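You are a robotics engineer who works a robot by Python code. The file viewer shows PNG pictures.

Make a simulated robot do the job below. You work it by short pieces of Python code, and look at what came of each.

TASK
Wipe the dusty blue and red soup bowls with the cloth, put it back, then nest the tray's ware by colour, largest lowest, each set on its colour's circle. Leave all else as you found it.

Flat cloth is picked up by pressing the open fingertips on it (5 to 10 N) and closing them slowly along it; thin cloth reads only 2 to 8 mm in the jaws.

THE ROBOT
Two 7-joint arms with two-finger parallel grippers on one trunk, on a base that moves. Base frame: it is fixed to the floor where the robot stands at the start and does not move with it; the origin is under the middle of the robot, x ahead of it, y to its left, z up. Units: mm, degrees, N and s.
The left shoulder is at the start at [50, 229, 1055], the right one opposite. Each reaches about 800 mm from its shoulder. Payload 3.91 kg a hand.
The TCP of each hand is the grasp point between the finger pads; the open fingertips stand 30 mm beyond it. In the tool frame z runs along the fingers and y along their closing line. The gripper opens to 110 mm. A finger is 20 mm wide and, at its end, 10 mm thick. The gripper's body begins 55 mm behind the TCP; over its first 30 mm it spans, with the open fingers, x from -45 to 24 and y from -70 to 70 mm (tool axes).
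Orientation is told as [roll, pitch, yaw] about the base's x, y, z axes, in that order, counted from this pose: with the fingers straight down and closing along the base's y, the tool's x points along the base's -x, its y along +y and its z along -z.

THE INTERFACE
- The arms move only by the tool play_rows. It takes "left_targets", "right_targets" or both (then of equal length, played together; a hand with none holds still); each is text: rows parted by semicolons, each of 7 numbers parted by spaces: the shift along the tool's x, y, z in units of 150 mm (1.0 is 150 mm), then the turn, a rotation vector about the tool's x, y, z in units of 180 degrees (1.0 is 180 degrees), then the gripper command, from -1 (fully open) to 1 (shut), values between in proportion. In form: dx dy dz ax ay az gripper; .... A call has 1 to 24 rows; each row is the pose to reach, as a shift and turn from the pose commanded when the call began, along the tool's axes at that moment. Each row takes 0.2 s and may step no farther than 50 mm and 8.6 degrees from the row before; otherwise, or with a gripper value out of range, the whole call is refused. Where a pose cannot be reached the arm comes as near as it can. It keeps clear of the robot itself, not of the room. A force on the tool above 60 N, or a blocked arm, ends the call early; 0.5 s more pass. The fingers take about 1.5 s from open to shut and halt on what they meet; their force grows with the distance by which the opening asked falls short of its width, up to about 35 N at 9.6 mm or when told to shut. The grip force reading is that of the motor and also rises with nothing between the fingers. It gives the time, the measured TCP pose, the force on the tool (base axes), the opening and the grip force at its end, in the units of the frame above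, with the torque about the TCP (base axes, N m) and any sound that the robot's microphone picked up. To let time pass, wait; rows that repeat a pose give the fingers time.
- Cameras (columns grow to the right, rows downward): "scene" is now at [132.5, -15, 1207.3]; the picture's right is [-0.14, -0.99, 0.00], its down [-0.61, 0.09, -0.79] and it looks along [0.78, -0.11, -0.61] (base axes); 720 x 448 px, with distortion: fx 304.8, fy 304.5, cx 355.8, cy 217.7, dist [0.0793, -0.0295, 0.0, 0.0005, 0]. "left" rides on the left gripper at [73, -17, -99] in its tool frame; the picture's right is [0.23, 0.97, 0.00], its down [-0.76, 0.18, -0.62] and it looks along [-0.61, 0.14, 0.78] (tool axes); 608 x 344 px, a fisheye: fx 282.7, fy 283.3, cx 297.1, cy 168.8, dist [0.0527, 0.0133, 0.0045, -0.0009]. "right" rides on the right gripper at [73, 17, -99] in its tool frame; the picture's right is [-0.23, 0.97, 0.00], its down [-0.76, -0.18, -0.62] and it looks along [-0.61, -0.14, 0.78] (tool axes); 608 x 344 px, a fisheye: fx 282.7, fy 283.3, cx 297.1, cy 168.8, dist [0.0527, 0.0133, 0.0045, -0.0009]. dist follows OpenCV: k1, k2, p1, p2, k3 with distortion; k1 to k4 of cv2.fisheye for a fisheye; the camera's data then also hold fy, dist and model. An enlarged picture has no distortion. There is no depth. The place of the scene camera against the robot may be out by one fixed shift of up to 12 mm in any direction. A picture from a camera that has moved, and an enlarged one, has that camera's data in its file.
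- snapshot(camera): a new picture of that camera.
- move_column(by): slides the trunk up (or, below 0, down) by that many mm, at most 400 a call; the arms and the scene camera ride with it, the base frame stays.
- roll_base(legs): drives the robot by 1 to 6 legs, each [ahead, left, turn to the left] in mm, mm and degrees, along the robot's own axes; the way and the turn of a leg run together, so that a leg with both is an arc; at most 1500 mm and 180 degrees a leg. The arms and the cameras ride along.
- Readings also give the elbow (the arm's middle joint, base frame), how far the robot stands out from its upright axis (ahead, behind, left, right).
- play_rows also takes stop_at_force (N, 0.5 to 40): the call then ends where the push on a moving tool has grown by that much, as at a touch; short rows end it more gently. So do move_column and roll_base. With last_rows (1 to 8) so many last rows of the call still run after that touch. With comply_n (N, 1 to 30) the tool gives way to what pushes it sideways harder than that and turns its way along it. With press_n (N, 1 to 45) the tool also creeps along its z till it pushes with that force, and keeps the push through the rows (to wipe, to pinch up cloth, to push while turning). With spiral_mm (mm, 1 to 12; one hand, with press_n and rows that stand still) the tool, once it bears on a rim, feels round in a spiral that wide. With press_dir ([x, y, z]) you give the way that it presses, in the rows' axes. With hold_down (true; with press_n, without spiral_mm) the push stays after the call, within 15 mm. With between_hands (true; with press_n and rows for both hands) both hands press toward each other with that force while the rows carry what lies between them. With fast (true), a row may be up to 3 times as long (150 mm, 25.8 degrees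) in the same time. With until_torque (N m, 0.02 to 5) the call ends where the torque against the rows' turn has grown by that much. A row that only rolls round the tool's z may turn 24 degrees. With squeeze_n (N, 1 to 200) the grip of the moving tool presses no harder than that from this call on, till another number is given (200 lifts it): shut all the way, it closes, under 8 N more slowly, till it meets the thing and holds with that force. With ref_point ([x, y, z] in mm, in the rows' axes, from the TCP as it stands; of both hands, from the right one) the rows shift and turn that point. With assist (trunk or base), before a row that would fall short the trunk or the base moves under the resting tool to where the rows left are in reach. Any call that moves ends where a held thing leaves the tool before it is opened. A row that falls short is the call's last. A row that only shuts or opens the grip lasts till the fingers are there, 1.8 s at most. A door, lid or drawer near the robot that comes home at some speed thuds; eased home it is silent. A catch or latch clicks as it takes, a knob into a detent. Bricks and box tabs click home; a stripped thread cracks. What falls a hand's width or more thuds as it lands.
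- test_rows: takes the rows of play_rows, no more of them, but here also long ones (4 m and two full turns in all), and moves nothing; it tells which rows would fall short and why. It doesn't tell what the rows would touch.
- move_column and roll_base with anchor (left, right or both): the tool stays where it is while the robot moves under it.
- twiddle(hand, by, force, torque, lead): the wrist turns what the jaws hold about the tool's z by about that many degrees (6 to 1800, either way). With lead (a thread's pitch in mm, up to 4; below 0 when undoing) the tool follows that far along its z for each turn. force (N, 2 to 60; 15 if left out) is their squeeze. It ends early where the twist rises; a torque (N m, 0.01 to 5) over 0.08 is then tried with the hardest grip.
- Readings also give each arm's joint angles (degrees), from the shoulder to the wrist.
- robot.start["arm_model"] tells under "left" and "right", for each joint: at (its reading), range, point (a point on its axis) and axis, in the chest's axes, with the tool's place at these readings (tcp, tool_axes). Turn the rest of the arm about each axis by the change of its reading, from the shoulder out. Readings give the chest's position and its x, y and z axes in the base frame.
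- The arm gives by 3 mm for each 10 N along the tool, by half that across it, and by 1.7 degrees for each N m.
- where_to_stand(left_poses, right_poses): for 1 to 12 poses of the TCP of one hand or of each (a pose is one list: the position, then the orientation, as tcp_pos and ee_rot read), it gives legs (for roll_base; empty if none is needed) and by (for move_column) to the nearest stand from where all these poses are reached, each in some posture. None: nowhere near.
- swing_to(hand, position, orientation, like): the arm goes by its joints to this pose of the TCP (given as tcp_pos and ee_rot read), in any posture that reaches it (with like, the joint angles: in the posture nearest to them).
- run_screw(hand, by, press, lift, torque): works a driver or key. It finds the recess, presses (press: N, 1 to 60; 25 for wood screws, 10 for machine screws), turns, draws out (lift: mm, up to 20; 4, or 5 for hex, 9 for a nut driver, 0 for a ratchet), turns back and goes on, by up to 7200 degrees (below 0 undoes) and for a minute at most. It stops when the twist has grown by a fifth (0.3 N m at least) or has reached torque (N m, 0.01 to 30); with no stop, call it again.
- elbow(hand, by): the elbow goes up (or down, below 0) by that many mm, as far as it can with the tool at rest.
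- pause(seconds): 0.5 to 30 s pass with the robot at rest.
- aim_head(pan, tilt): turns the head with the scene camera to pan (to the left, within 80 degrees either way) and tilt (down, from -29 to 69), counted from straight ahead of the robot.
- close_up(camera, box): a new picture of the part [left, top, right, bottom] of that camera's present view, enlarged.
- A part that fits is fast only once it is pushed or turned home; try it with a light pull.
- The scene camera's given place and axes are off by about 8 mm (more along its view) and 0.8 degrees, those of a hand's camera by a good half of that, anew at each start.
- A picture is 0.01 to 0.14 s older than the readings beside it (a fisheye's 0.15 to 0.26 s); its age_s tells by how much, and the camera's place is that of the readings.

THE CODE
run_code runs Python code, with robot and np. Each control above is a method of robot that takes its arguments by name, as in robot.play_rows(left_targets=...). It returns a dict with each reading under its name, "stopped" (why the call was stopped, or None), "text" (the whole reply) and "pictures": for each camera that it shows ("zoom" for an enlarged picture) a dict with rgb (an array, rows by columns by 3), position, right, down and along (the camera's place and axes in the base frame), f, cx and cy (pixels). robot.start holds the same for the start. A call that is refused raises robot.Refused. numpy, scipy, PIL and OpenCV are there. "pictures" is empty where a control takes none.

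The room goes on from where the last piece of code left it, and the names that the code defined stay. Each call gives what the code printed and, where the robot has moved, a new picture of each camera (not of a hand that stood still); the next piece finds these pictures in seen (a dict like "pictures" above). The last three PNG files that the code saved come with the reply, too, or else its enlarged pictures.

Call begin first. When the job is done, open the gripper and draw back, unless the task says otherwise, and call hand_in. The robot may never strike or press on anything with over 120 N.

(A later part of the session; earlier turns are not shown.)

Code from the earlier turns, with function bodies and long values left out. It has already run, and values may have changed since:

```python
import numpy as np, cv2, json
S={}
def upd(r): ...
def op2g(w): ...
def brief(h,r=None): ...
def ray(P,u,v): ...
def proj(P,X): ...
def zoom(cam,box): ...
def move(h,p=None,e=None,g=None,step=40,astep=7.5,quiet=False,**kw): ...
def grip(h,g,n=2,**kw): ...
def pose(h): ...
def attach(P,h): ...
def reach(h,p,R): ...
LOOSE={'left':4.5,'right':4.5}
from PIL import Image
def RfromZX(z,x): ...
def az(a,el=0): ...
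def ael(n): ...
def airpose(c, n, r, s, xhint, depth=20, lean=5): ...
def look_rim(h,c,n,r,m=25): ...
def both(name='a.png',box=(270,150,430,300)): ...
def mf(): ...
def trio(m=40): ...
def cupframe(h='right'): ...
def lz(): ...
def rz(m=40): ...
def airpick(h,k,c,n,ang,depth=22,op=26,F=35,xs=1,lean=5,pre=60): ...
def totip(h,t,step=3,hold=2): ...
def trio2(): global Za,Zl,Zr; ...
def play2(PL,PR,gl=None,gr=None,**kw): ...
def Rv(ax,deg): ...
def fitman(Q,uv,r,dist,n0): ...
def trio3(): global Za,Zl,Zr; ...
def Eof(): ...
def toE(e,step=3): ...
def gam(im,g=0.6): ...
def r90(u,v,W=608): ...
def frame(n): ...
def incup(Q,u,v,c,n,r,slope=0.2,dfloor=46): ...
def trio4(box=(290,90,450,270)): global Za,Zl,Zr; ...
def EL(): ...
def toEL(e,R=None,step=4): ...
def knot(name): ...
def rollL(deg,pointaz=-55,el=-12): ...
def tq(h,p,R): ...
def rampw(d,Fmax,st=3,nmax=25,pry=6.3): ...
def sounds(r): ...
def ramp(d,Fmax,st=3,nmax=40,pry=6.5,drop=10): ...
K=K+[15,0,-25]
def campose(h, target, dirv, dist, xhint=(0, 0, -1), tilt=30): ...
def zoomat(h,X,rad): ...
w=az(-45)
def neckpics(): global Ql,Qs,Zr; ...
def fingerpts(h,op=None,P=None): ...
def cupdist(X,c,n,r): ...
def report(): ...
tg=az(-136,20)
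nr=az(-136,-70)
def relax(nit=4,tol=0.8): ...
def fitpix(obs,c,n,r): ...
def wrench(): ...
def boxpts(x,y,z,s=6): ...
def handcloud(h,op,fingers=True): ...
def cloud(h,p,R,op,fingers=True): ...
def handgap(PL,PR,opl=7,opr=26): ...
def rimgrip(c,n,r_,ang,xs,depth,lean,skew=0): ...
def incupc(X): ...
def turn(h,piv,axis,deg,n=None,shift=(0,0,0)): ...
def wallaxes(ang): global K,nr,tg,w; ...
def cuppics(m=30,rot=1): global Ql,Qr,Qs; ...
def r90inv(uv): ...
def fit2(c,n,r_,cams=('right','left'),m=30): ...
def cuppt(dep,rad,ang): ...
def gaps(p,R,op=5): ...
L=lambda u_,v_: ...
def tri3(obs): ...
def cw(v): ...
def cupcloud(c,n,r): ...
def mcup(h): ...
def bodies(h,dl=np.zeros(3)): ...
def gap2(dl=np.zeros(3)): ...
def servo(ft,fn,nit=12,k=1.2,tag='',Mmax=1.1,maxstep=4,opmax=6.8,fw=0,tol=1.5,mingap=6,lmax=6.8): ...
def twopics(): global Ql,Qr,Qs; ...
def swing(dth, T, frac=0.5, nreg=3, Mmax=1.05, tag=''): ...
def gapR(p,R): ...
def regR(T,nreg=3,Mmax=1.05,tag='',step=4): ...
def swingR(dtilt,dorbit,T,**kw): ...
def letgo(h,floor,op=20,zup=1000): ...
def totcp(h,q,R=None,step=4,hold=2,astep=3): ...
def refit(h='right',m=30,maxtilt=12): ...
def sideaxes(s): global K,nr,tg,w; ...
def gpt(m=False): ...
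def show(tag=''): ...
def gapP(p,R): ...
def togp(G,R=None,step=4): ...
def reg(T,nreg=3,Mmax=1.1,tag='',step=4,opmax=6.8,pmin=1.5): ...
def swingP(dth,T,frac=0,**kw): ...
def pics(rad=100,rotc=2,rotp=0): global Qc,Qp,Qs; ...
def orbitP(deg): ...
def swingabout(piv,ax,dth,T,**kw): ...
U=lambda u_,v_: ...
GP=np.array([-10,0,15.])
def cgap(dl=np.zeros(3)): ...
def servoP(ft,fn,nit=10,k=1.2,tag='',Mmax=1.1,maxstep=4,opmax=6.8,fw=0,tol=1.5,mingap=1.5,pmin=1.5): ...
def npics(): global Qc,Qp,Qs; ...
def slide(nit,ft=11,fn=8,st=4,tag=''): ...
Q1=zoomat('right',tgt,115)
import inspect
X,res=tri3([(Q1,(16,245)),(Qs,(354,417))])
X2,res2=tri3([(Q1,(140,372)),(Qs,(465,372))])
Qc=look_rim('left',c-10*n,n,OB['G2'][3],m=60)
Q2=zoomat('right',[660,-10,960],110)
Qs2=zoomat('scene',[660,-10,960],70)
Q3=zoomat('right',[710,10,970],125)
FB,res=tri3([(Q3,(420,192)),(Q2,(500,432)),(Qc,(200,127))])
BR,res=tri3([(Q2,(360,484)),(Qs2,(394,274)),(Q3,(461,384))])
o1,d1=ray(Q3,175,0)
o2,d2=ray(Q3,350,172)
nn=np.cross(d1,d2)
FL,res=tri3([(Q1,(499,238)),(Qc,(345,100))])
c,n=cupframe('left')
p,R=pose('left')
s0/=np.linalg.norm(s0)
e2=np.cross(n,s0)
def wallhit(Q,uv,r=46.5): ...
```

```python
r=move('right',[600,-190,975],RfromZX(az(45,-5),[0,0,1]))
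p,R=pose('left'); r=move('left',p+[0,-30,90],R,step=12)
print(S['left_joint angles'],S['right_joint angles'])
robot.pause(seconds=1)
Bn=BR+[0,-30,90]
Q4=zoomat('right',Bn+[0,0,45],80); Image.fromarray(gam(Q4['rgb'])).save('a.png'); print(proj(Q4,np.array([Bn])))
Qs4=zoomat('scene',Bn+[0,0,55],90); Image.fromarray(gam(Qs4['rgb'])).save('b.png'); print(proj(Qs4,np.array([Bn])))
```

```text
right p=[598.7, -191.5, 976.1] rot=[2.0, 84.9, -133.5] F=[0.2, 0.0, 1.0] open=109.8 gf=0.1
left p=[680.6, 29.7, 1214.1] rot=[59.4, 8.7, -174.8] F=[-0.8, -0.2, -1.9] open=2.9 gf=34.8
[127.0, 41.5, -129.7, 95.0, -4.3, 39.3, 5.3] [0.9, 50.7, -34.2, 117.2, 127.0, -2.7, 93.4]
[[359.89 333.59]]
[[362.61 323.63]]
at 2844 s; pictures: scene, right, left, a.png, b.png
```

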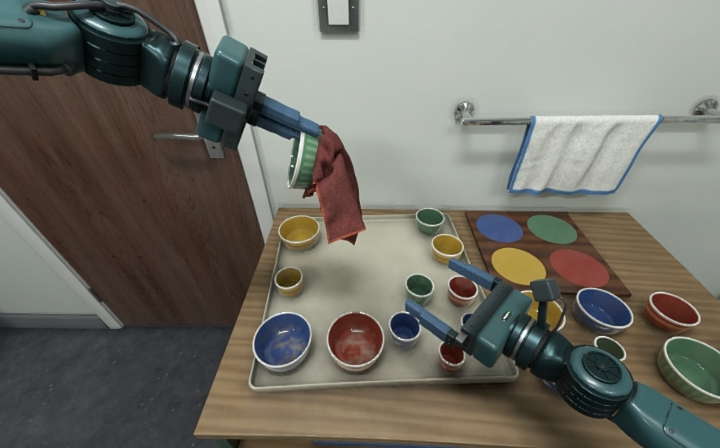

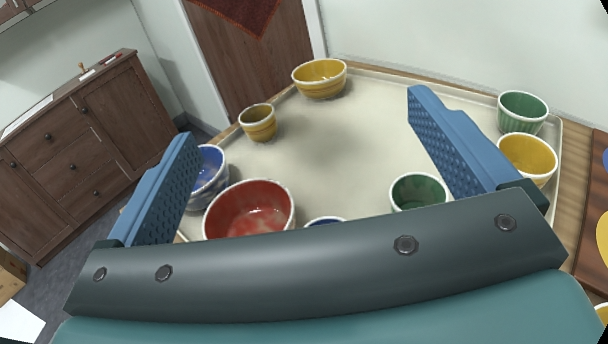

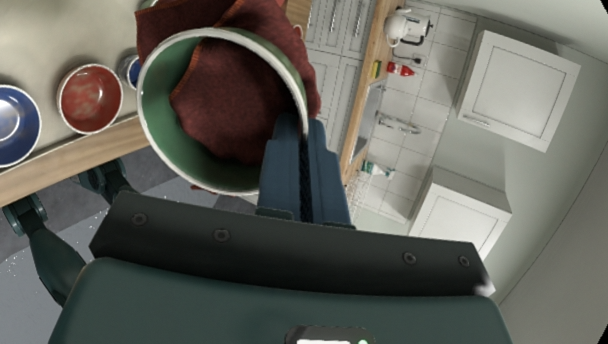

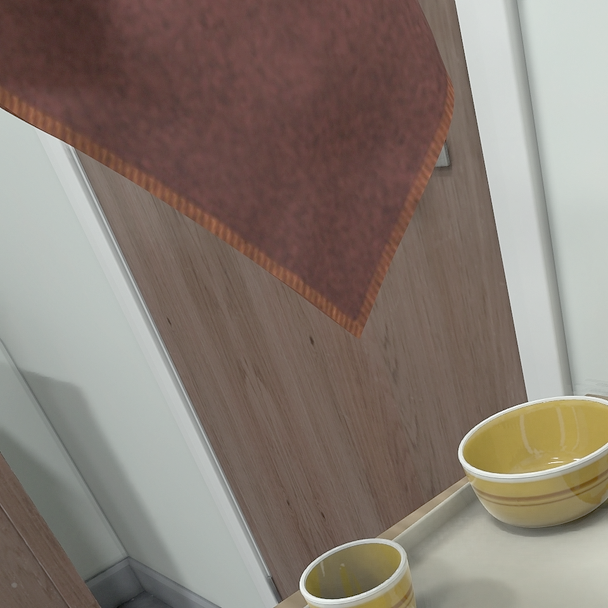

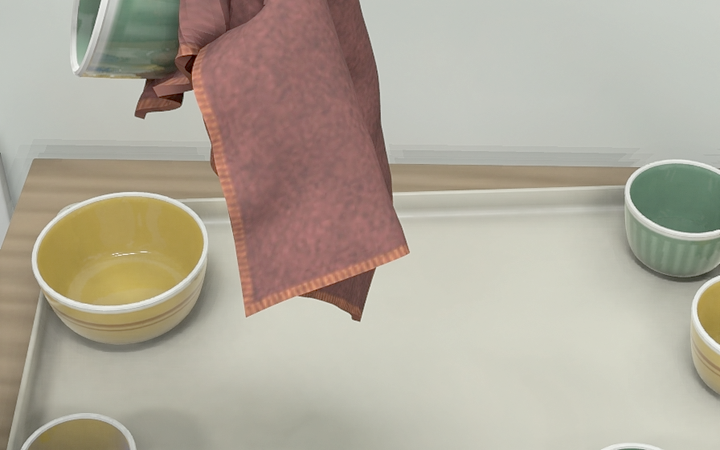

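```python
Bn,res=tri3([(Q4,(360,337)),(Qs4,(361,321))]); print(Bn,res)
def linehit(Qa,a0,a1,Qb,uv):
    o1,d1=ray(Qa,*a0); o2,d2=ray(Qa,*a1); nn=np.cross(d1,d2); o,d=ray(Qb,*uv); return o+d*((o1-o)@nn)/(d@nn)
H1=linehit(Q4,(360,337),(150,195),Qs4,(300,296)); H2=linehit(Q4,(360,337),(452,105),Qs4,(376,268)); print(H1,H2)
H2b=linehit(Qs4,(361,321),(376,268),Q4,(452,105)); print(H2b)
u1=(H1-Bn)/np.linalg.norm(H1-Bn); u2=(H2b-Bn)/np.linalg.norm(H2b-Bn); nf=np.cross(u1,u2); nf/=np.linalg.norm(nf); print(u1,u2,np.degrees(np.arccos(u1@u2)),nf)
print(proj(Qs4,np.array([[742,3,1039.],[757,-40,1028]])))
```

```text
[701.14 -45.19 976.56] [0.9, 0.9]
[ 625.81  -25.87 1065.78] [716.24 -51.82 994.7 ]
[ 739.75  -62.12 1022.79]
[-0.64  0.16  0.75] [ 0.62 -0.27  0.74] 83.10757747111917 [0.33 0.94 0.07]
[[246.52 149.45]
 [349.11 148.38]]
at 2844 s; pictures: none, as the robot has not moved
```

```python
z=az(-14,14); R=RfromZX(z,[0,0,1]); hdir=np.array([0.94,-0.33,0])
tgt=Bn+np.array([0,-2,34])+hdir*2
pre=tgt-z*95-[0,0,10]
print(reach('right',pre,R),reach('right',tgt,R))
r=move('right',[575,-100,950],RfromZX(az(10,10),[0,0,1]),g=op2g(44))
r=move('right',pre,R)
print(S['right_joint angles'])
Q5=attach(zoom('right',[100,0,500,260]),'right'); Image.fromarray(gam(Q5['rgb'])).save('a.png')
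```

```text
481.3220690251136 496.91953459628985
right p=[574.5, -99.6, 949.3] rot=[-179.4, 79.8, 10.6] F=[-0.1, -0.7, -0.2] open=44.5 gf=0.1
right p=[612.7, -25.3, 976.6] rot=[-179.4, 75.9, -13.2] F=[0.8, 0.7, -0.4] open=44.5 gf=0.0
[16.9, -1.4, -67.9, 83.3, 91.0, 81.2, 91.3]
at 2848 s; pictures: scene, right, a.png
```

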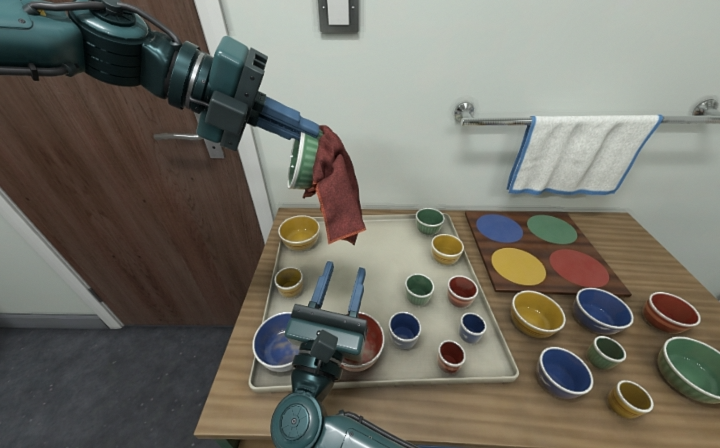

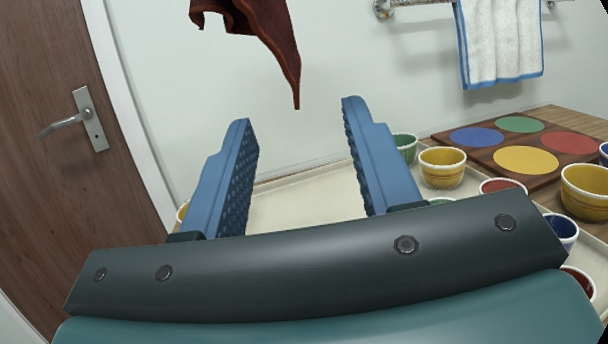

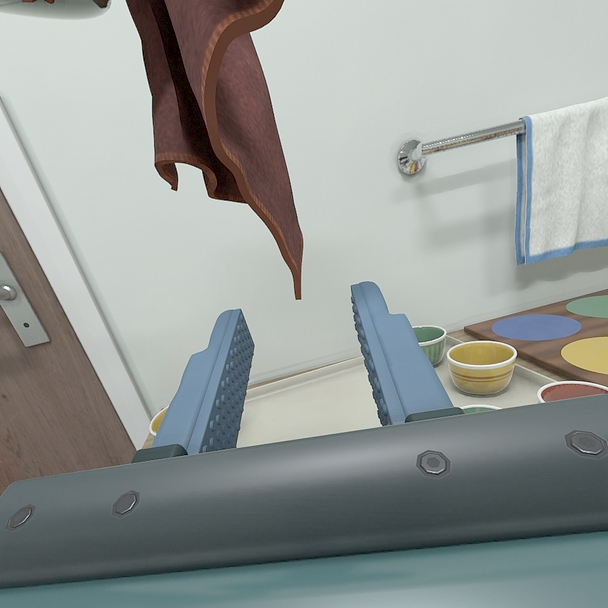

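```python
z=az(-12,14); R=RfromZX(z,[0,0,1])
r=move('right',tgt+z*3+[0,1,3],R,step=12)
r=grip('right',1.0,n=3,squeeze_n=200); brief('right',r)
robot.pause(seconds=0.6); upd(robot.pause(seconds=0.5)); print(S['right_opening'],S['right_grasp_force'],S['right_joint angles'])
Qs=zoomat('scene',tgt+[0,0,70],130); Image.fromarray(gam(Qs['rgb'])).save('a.png')
print(GP, LOOSE)
```

```text
right p=[707.2, -47.4, 1014.4] rot=[-179.4, 76.0, -11.3] F=[0.2, 0.4, 0.1] open=44.5 gf=0.1
right p=[707.1, -47.2, 1014.5] rot=[-179.3, 75.9, -11.2] F=[0.4, 0.2, -0.1] open=2.6 gf=34.9
2.6 35.2 [26.6, -0.5, -60.0, 79.9, 99.2, 70.4, 90.8]
[-10.   0.  15.] {'left': 7, 'right': 4.5}
at 2853 s; pictures: scene, right, a.png
```

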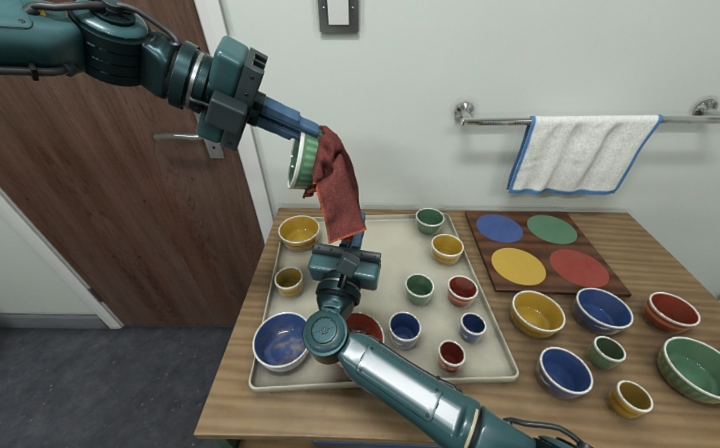

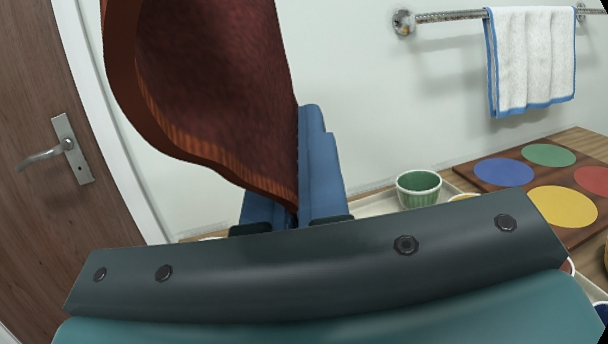

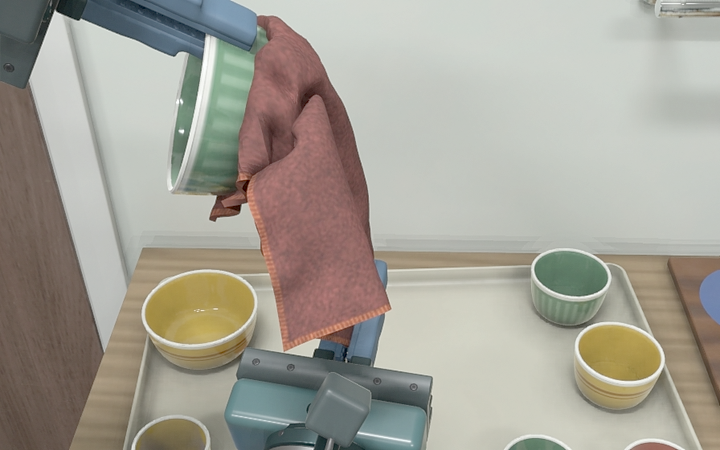

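```python
GP=np.array([10.,0,8]); LOOSE['left']=60; LOOSE['right']=60
c,n=cupframe('left'); p,R=pose('left'); s0=(p-c); s0-=n*(s0@n); s0/=np.linalg.norm(s0); e2=np.cross(n,s0)
sideaxes(-s0); print(tg,nr,w,K)
E=c-52*n+37*(np.cos(np.radians(45))*s0-np.sin(np.radians(45))*e2); L0=np.linalg.norm(gpt()-E); print(E,L0)
d=-0.94*n-0.22*s0-0.22*e2; d/=np.linalg.norm(d)
R=RfromZX(az(5,5),-d+[0,0,0.3])
print(togp(E+d*(L0-12),R,step=8)); show('a')
for i in range(12):
    togp(gpt()+d*4); f,M=show('%d L %.0f'%(i,np.linalg.norm(gpt()-E)))
    if np.linalg.norm(f)>8: break
pics(130,rotc=1)
```

```text
[-0.12  0.98  0.16] [ 0.17  0.18 -0.97] [-0.98 -0.09 -0.19] [ 702.37    9.73 1117.38]
[ 667.97  -20.05 1171.64] 154.6987561030644
True
a ft -0.1 fn 1.0 fw 0.4 M [ 0.04  0.01 -0.02] op cup 2.9 pul 2.6 gf 35 gap 123 G-K t -144 n -5 w 57 L 155
0 L 147 ft -0.2 fn 0.8 fw 0.1 M [ 0.02 -0.    0.01] op cup 2.9 pul 2.6 gf 35 gap 125 G-K t -146 n -4 w 59 L 158
1 L 151 ft -0.2 fn 0.9 fw 0.0 M [ 0.02 -0.   -0.02] op cup 2.9 pul 2.6 gf 35 gap 128 G-K t -150 n -4 w 60 L 162
2 L 155 ft -0.2 fn 0.9 fw 0.1 M [0.04 0.01 0.03] op cup 2.9 pul 2.6 gf 34 gap 131 G-K t -154 n -2 w 61 L 166
3 L 159 ft -0.3 fn 1.1 fw 0.4 M [ 0.06 -0.01  0.01] op cup 2.9 pul 2.6 gf 35 gap 133 G-K t -156 n 0 w 62 L 168
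4 L 163 ft -0.8 fn 1.3 fw 0.5 M [ 0.02 -0.01 -0.03] op cup 2.9 pul 2.6 gf 35 gap 135 G-K t -161 n 1 w 63 L 173
5 L 167 ft -0.6 fn 1.1 fw 0.7 M [ 0.02 -0.04  0.01] op cup 2.9 pul 2.6 gf 34 gap 137 G-K t -164 n 2 w 63 L 176
6 L 171 ft -1.0 fn 1.2 fw 0.5 M [ 0.02 -0.07  0.  ] op cup 2.9 pul 2.6 gf 35 gap 138 G-K t -166 n 4 w 63 L 178
7 L 175 ft -1.1 fn 1.5 fw 0.6 M [-0.   -0.04 -0.02] op cup 2.9 pul 2.6 gf 35 gap 142 G-K t -173 n 5 w 64 L 185
8 L 179 ft -1.6 fn 1.9 fw 1.0 M [ 0.03 -0.06 -0.03] op cup 2.9 pul 2.6 gf 35 gap 146 G-K t -176 n 8 w 65 L 188
9 L 183 ft -2.2 fn 1.4 fw 1.1 M [ 0.02 -0.08 -0.03] op cup 2.9 pul 2.6 gf 35 gap 148 G-K t -178 n 9 w 66 L 190
10 L 187 ft -2.5 fn 2.5 fw 1.6 M [-0.01 -0.12  0.  ] op cup 2.9 pul 2.6 gf 35 gap 151 G-K t -181 n 11 w 68 L 194
11 L 191 ft -3.7 fn 2.1 fw 1.8 M [ 0.06 -0.12 -0.  ] op cup 2.9 pul 2.6 gf 35 gap 152 G-K t -186 n 13 w 67 L 198
at 2882 s; pictures: scene, right, a.png, b.png, c.png
```

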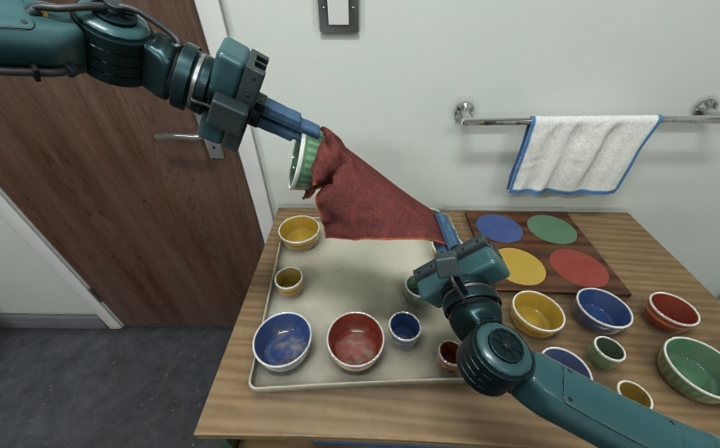

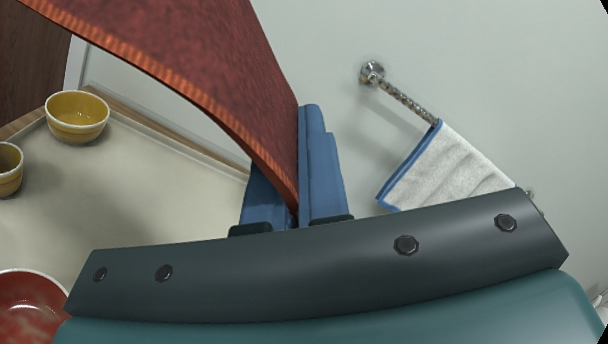

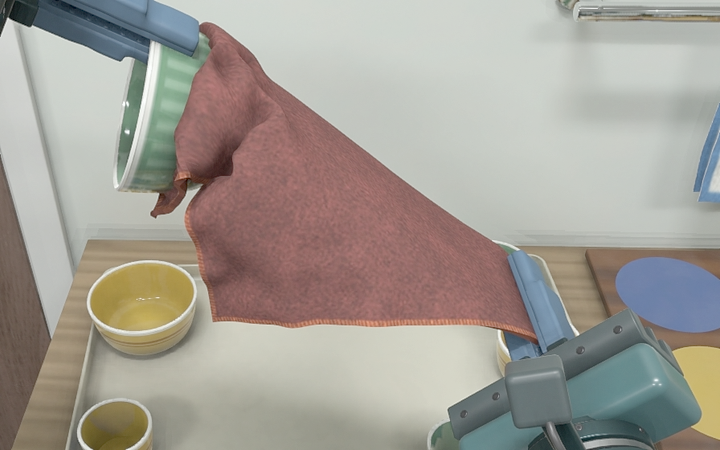

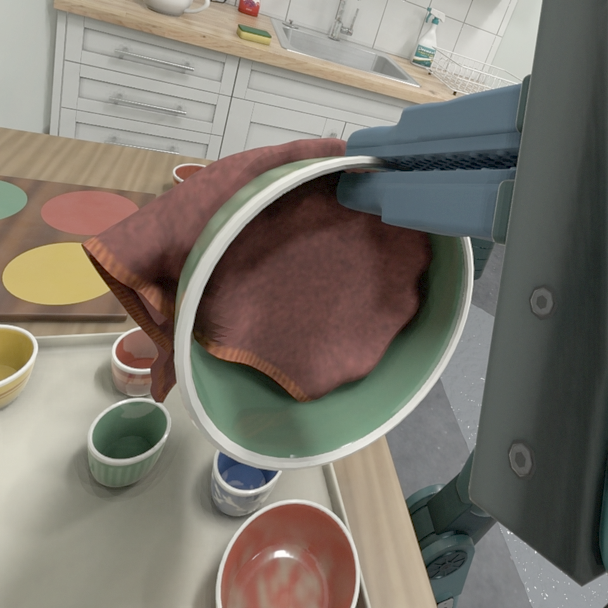

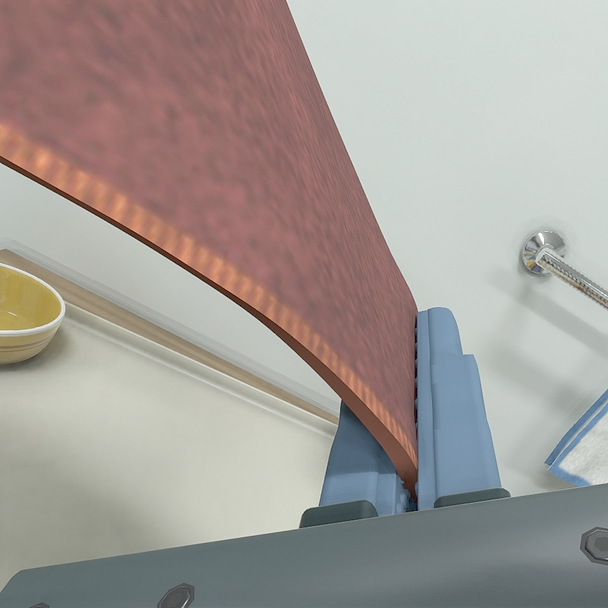

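```python
E=c-52*n+37*s0+8*e2; L=np.linalg.norm(gpt()-E); print(L)
d=-0.96*n-0.28*s0+0.05*e2; d/=np.linalg.norm(d)
print(reach('right',E+d*L,pose('right')[1]))
togp(E+d*(L-2),RfromZX(az(15,0),-d+[0,0,0.3]),step=6)
for T in [8,12,16,20]:
    ok=reg(T,nreg=5,tag='T%d'%T,Mmax=0.7,step=5)
    if not ok: break
pics(150,rotc=1)
```

```text
203.62700206681615
398.32885507460577
T8 ft -3.8 fn 2.5 fw -0.4 M [ 0.05 -0.03 -0.05] op cup 2.9 pul 2.6 gf 34 gap 129 G-K t -196 n 17 w -20 L 198
T8 ft -4.3 fn 2.8 fw -0.2 M [ 0.06 -0.02 -0.02] op cup 2.9 pul 2.6 gf 35 gap 133 G-K t -201 n 16 w -18 L 202
T8 ft -5.3 fn 3.4 fw -0.7 M [ 0.03 -0.04 -0.02] op cup 2.9 pul 2.6 gf 35 gap 135 G-K t -203 n 17 w -18 L 205
T8 ft -6.0 fn 3.7 fw -0.8 M [ 0.02 -0.03 -0.02] op cup 2.9 pul 2.6 gf 34 gap 135 G-K t -204 n 17 w -18 L 205
T12 ft -5.3 fn 3.8 fw -0.4 M [ 0.03 -0.03 -0.02] op cup 2.9 pul 2.6 gf 35 gap 135 G-K t -204 n 17 w -18 L 205
T12 ft -7.5 fn 4.6 fw -0.5 M [ 0.06 -0.03  0.  ] op cup 2.9 pul 2.6 gf 34 gap 139 G-K t -209 n 21 w -19 L 210
T12 ft -8.2 fn 5.1 fw -0.7 M [ 0.06 -0.01 -0.04] op cup 2.9 pul 2.6 gf 35 gap 141 G-K t -210 n 23 w -19 L 212
T12 ft -9.2 fn 5.6 fw -0.8 M [ 0.09 -0.06 -0.02] op cup 2.9 pul 2.6 gf 35 gap 140 G-K t -211 n 22 w -19 L 213
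T16 ft -9.2 fn 5.6 fw -0.7 M [ 0.04 -0.03  0.02] op cup 2.9 pul 2.6 gf 35 gap 140 G-K t -211 n 22 w -19 L 213
T16 ft -11.1 fn 6.4 fw -1.3 M [ 0.1  -0.06 -0.05] op cup 2.9 pul 2.6 gf 35 gap 144 G-K t -216 n 25 w -20 L 218
T16 ft -12.9 fn 7.4 fw -1.4 M [ 0.11 -0.07 -0.04] op cup 2.9 pul 2.6 gf 35 gap 144 G-K t -217 n 27 w -20 L 219
T20 ft -12.6 fn 7.2 fw -1.1 M [ 0.11 -0.03 -0.04] op cup 2.9 pul 2.6 gf 35 gap 144 G-K t -217 n 27 w -19 L 219
T20 ft -14.8 fn 8.3 fw -1.4 M [ 0.12 -0.07 -0.02] op cup 2.9 pul 2.6 gf 36 gap 148 G-K t -221 n 29 w -20 L 224
T20 ft -15.6 fn 8.6 fw -1.6 M [ 0.09 -0.09  0.01] op cup 2.8 pul 2.6 gf 35 gap 149 G-K t -221 n 30 w -19 L 224
T20 ft -17.1 fn 9.3 fw -1.8 M [ 0.14 -0.09 -0.09] op cup 2.8 pul 2.6 gf 34 gap 150 G-K t -225 n 31 w -21 L 228
at 2908 s; pictures: scene, right, left, a.png, b.png, c.png
```

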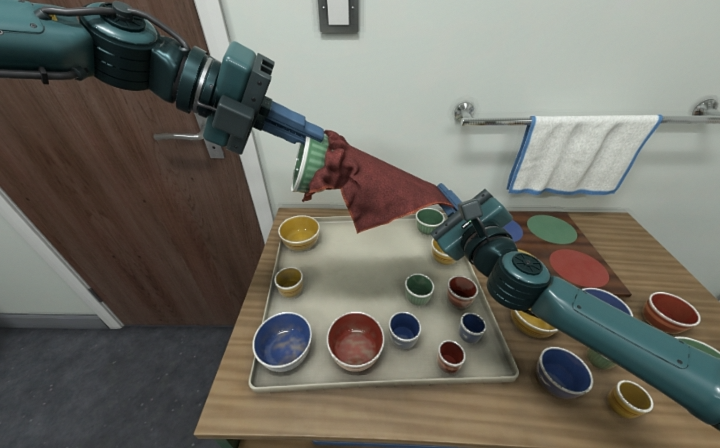

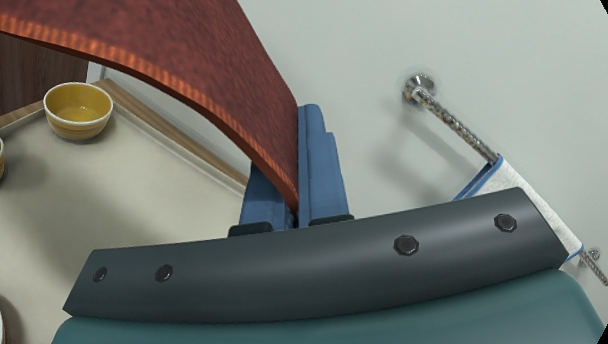

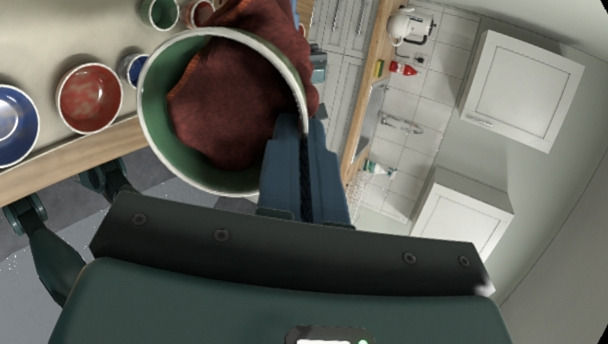

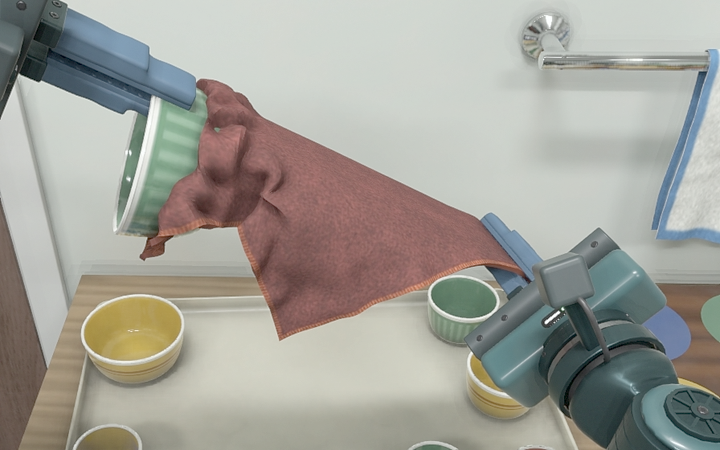

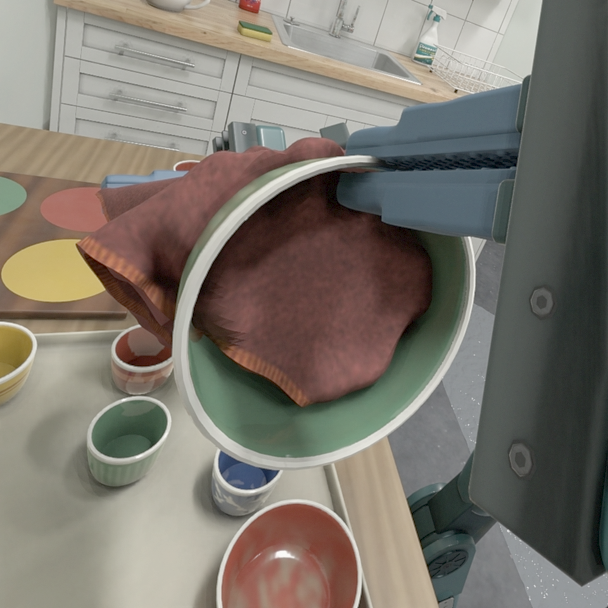

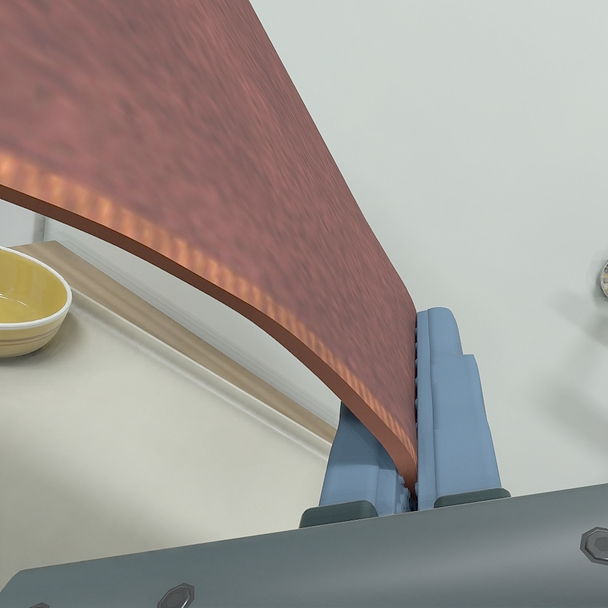

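```python
for T in [24,24,28,28]:
    ok=reg(T,nreg=4,tag='T%d'%T,Mmax=0.7,step=5)
    if not ok: break
pics(150,rotc=1)
```

```text
T24 ft -16.9 fn 9.5 fw -1.8 M [ 0.13 -0.08 -0.03] op cup 2.8 pul 2.6 gf 35 gap 150 G-K t -225 n 31 w -21 L 228
T24 ft -19.3 fn 10.4 fw -2.3 M [ 0.1  -0.03 -0.03] op cup 2.7 pul 2.6 gf 35 gap 154 G-K t -228 n 32 w -20 L 231
T24 ft -20.2 fn 10.9 fw -2.6 M [ 0.08 -0.04 -0.04] op cup 2.7 pul 2.6 gf 35 gap 154 G-K t -229 n 33 w -21 L 232
T24 ft -20.0 fn 10.9 fw -2.6 M [ 0.12 -0.04 -0.03] op cup 2.7 pul 2.6 gf 36 gap 154 G-K t -229 n 33 w -21 L 232
T28 ft -20.1 fn 11.2 fw -2.5 M [ 0.13 -0.04  0.02] op cup 2.7 pul 2.6 gf 35 gap 154 G-K t -229 n 33 w -21 L 232
T28 ft -22.2 fn 11.7 fw -2.5 M [ 0.15 -0.04 -0.03] op cup 2.7 pul 2.6 gf 35 gap 156 G-K t -232 n 35 w -21 L 236
T28 ft -23.6 fn 12.6 fw -2.4 M [ 0.13 -0.   -0.03] op cup 2.3 pul 2.6 gf 35 gap 158 G-K t -233 n 36 w -21 L 236
T28 ft -23.7 fn 12.8 fw -2.3 M [ 0.17 -0.   -0.01] op cup 2.3 pul 2.6 gf 35 gap 158 G-K t -233 n 36 w -21 L 236
at 2920 s; pictures: scene, right, a.png, b.png, c.png
```

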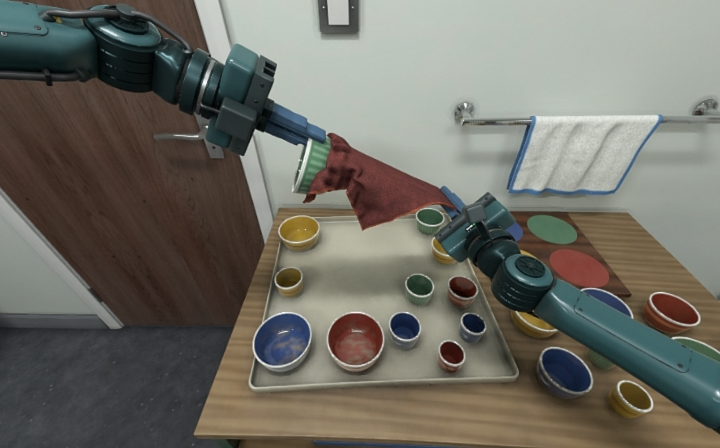

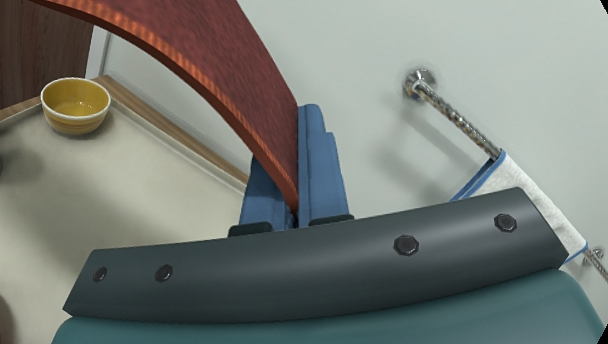

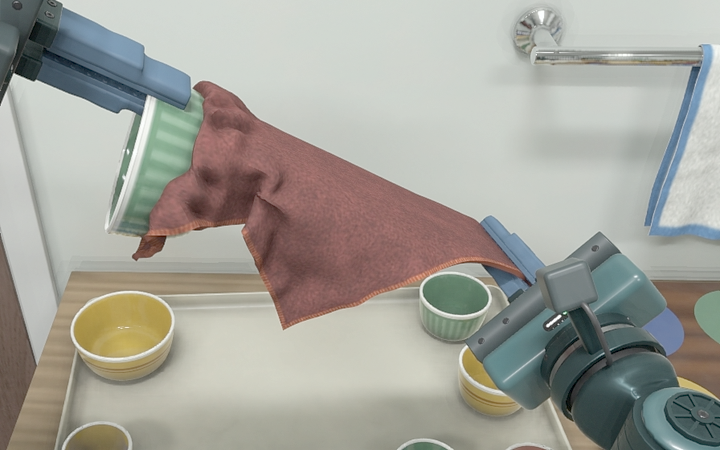

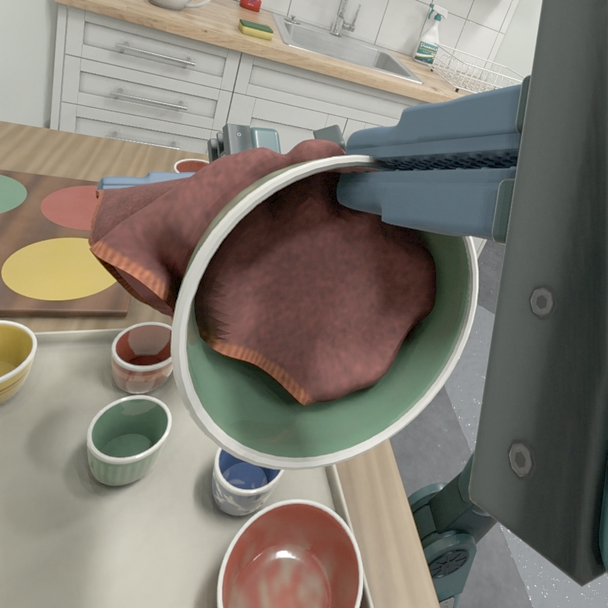

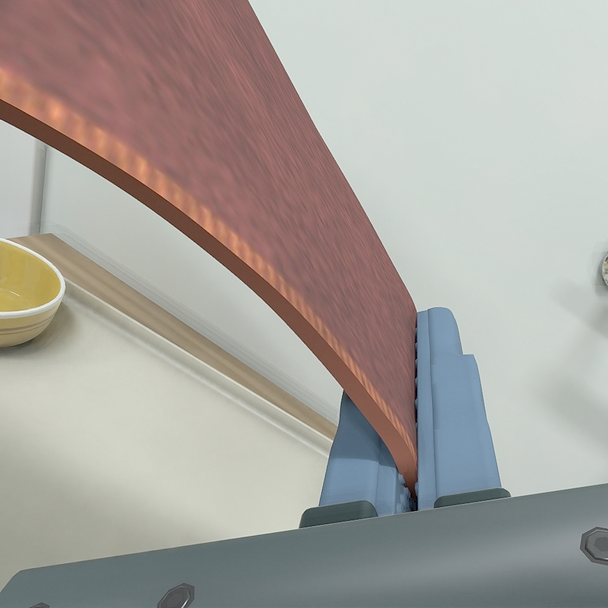

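```python
reg(22,nreg=4,tag='T22',Mmax=0.7,step=5)
Qa=zoomat('scene',c-35*n+25*s0,45); Image.fromarray(gam(Qa['rgb'])).save('a0.png')
E=c-45*n+39*s0
ax=s0
for dth in [-10,-8,10,10,10,6,-9,-9]:
    ok=togp(E+Rv(ax,dth)@(gpt()-E),step=5) and reg(22,nreg=3,tag='sw%d LE %.0f'%(dth,np.linalg.norm(gpt(True)-E)),Mmax=0.6,step=5)
    if not ok: break
pics(150,rotc=1)
Qb=zoomat('scene',c-35*n+25*s0,45); Image.fromarray(np.vstack([gam(Qa['rgb']),gam(Qb['rgb'])])).save('c.png')
```

```text
T22 ft -23.6 fn 12.8 fw -2.3 M [ 0.22  0.02 -0.04] op cup 2.3 pul 2.6 gf 35 gap 158 G-K t -233 n 36 w -21 L 236
T22 ft -21.0 fn 11.3 fw -2.1 M [ 0.14 -0.01 -0.01] op cup 2.3 pul 2.6 gf 35 gap 158 G-K t -232 n 36 w -21 L 235
T22 ft -19.7 fn 10.9 fw -2.1 M [ 0.12 -0.03 -0.05] op cup 2.3 pul 2.6 gf 35 gap 156 G-K t -231 n 34 w -21 L 234
sw-10 LE 249 ft -19.5 fn 10.5 fw 2.2 M [ 0.11 -0.1  -0.01] op cup 2.6 pul 2.6 gf 35 gap 171 G-K t -233 n 34 w 21 L 237
sw-8 LE 248 ft -18.3 fn 9.8 fw 4.7 M [ 0.13 -0.16 -0.03] op cup 2.7 pul 2.6 gf 36 gap 182 G-K t -227 n 33 w 52 L 236
sw10 LE 247 ft -18.4 fn 9.6 fw 0.4 M [0.1  0.05 0.03] op cup 2.7 pul 2.6 gf 34 gap 167 G-K t -231 n 34 w 13 L 234
sw10 LE 246 ft -19.3 fn 10.6 fw -4.0 M [ 0.14  0.22 -0.02] op cup 2.7 pul 2.6 gf 35 gap 153 G-K t -229 n 35 w -30 L 234
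sw10 LE 246 ft -18.5 fn 10.7 fw -7.5 M [0.16 0.4  0.  ] op cup 2.7 pul 2.6 gf 35 gap 141 G-K t -220 n 33 w -70 L 233
sw6 LE 246 ft -16.0 fn 9.7 fw -8.4 M [ 0.12  0.32 -0.03] op cup 2.7 pul 2.6 gf 35 gap 132 G-K t -211 n 32 w -94 L 233
sw6 LE 246 ft -17.0 fn 10.1 fw -9.0 M [ 0.16  0.36 -0.03] op cup 2.7 pul 2.6 gf 35 gap 133 G-K t -212 n 33 w -96 L 235
sw-9 LE 249 ft -17.2 fn 9.8 fw -5.4 M [ 0.16  0.22 -0.03] op cup 2.7 pul 2.6 gf 35 gap 148 G-K t -226 n 35 w -59 L 236
sw-9 LE 251 ft -18.5 fn 10.1 fw -1.9 M [ 0.1   0.06 -0.03] op cup 2.7 pul 2.6 gf 35 gap 159 G-K t -234 n 37 w -21 L 237
at 2951 s; pictures: scene, a.png, b.png, c.png
```

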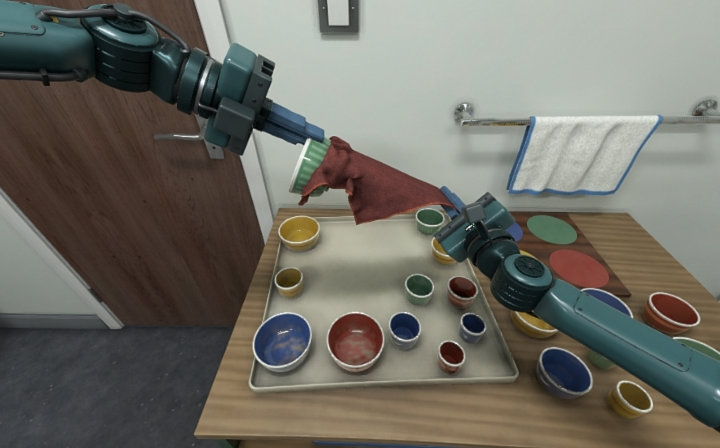

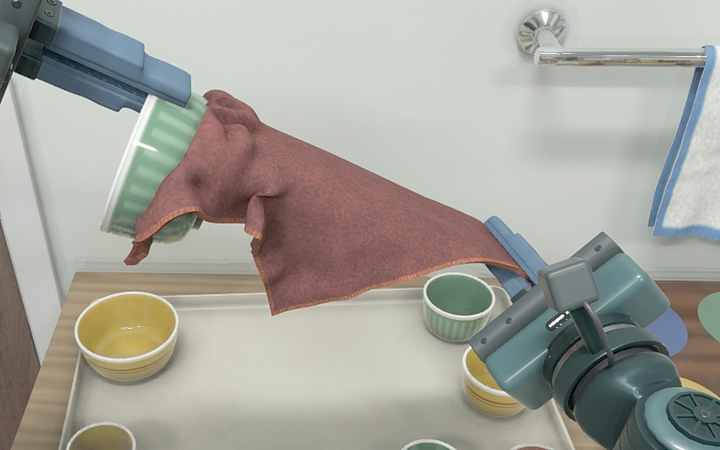

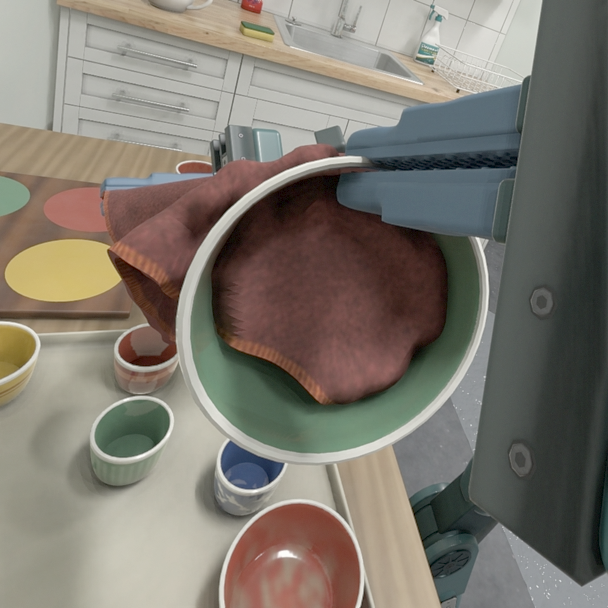

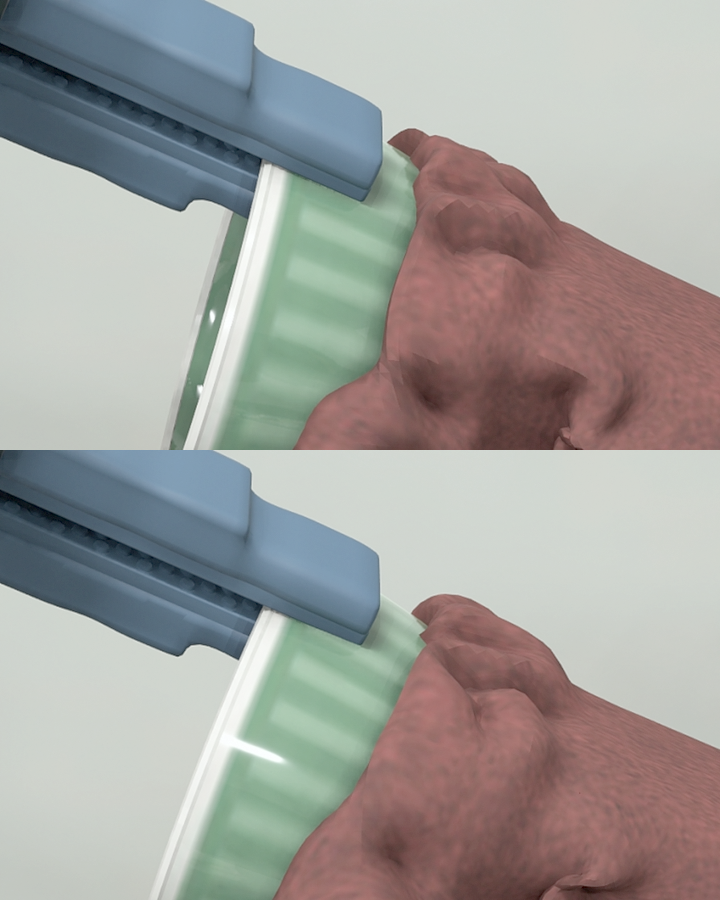

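```python
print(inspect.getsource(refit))
refit('left',maxtilt=25)
c,n=cupframe('left'); p,R=pose('left'); s0=(p-c); s0-=n*(s0@n); s0/=np.linalg.norm(s0); e2=np.cross(n,s0); print(c,n,s0, 'pinch depth', -((p+30*R[:,2]-c)@n))
sideaxes(-s0); E=c-48*n+35*s0
v=gpt()-E; print('ang',np.degrees(np.arctan2(-v@s0,-v@n)),'w',v@e2,np.linalg.norm(v)); show()
```

```text
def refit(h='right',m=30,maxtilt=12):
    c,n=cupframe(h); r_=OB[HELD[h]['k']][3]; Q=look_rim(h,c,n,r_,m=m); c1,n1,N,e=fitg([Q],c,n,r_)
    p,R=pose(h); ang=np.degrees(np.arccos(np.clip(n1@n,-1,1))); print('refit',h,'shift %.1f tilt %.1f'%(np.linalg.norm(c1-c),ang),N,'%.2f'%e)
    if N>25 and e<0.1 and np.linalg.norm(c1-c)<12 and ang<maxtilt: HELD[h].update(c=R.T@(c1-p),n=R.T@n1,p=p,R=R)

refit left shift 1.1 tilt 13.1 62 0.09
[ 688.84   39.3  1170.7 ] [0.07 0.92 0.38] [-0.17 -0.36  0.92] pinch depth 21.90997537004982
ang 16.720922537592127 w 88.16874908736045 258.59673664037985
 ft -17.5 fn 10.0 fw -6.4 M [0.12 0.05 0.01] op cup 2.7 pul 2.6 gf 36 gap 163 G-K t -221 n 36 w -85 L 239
at 2952 s; pictures: scene, 3543_zoom.png
```

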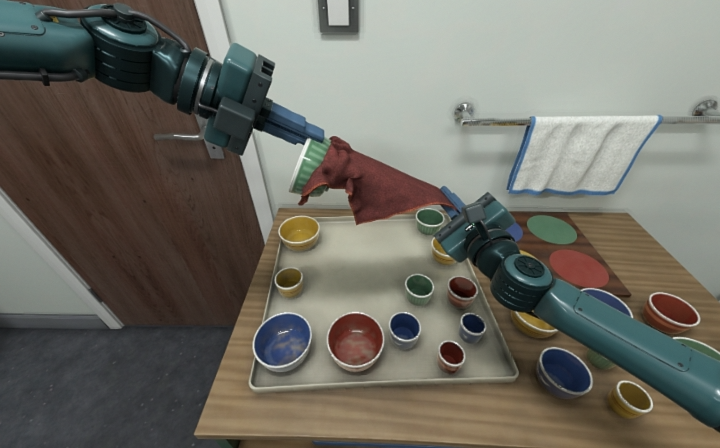

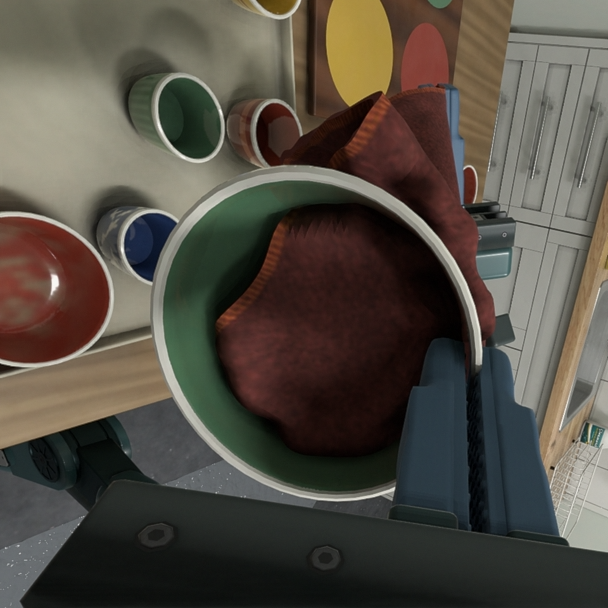

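```python
axL=pose('left')[1][:,0]
def sw(dth,T,Mmax=0.62,tag='',frac=0.8):
    Q_=Rv(axL,dth); G=E+Q_@(gpt()-E); R_=Rv(axL,dth*frac)@pose('right')[1]
    v=G-E; a=np.degrees(np.arctan2(-v@s0,-v@n))
    return togp(G,R_,step=5) and reg(T,nreg=3,tag='a%.0f LE %.0f'%(a,np.linalg.norm(gpt(True)-E)),Mmax=Mmax,step=5)
v=gpt()-E; sg=1 if (Rv(axL,5)@v)@s0<v@s0 else -1; print(sg)
for i in range(4):
    if not sw(sg*7,21): break
print(gpt(),S['right_joint angles'])
pics(150,rotc=1)
```

```text
1
a24 LE 248 ft -16.2 fn 11.8 fw -6.0 M [ 0.22  0.05 -0.04] op cup 2.7 pul 2.6 gf 35 gap 161 G-K t -205 n 62 w -80 L 229
a31 LE 249 ft -14.4 fn 13.3 fw -5.4 M [ 0.29  0.1  -0.04] op cup 2.7 pul 2.6 gf 35 gap 155 G-K t -189 n 86 w -78 L 221
a38 LE 248 ft -12.6 fn 14.8 fw -5.2 M [ 0.37  0.06 -0.03] op cup 2.6 pul 2.6 gf 35 gap 146 G-K t -168 n 108 w -74 L 212
a45 LE 249 ft -10.7 fn 15.9 fw -4.6 M [ 0.44  0.07 -0.06] op cup 2.6 pul 2.6 gf 34 gap 137 G-K t -146 n 127 w -68 L 205
[ 764.55 -123.78  964.66] [19.8, 16.2, -40.4, 85.5, 101.1, 18.8, 80.8]
at 2965 s; pictures: scene, right, left, a.png, b.png, c.png
```

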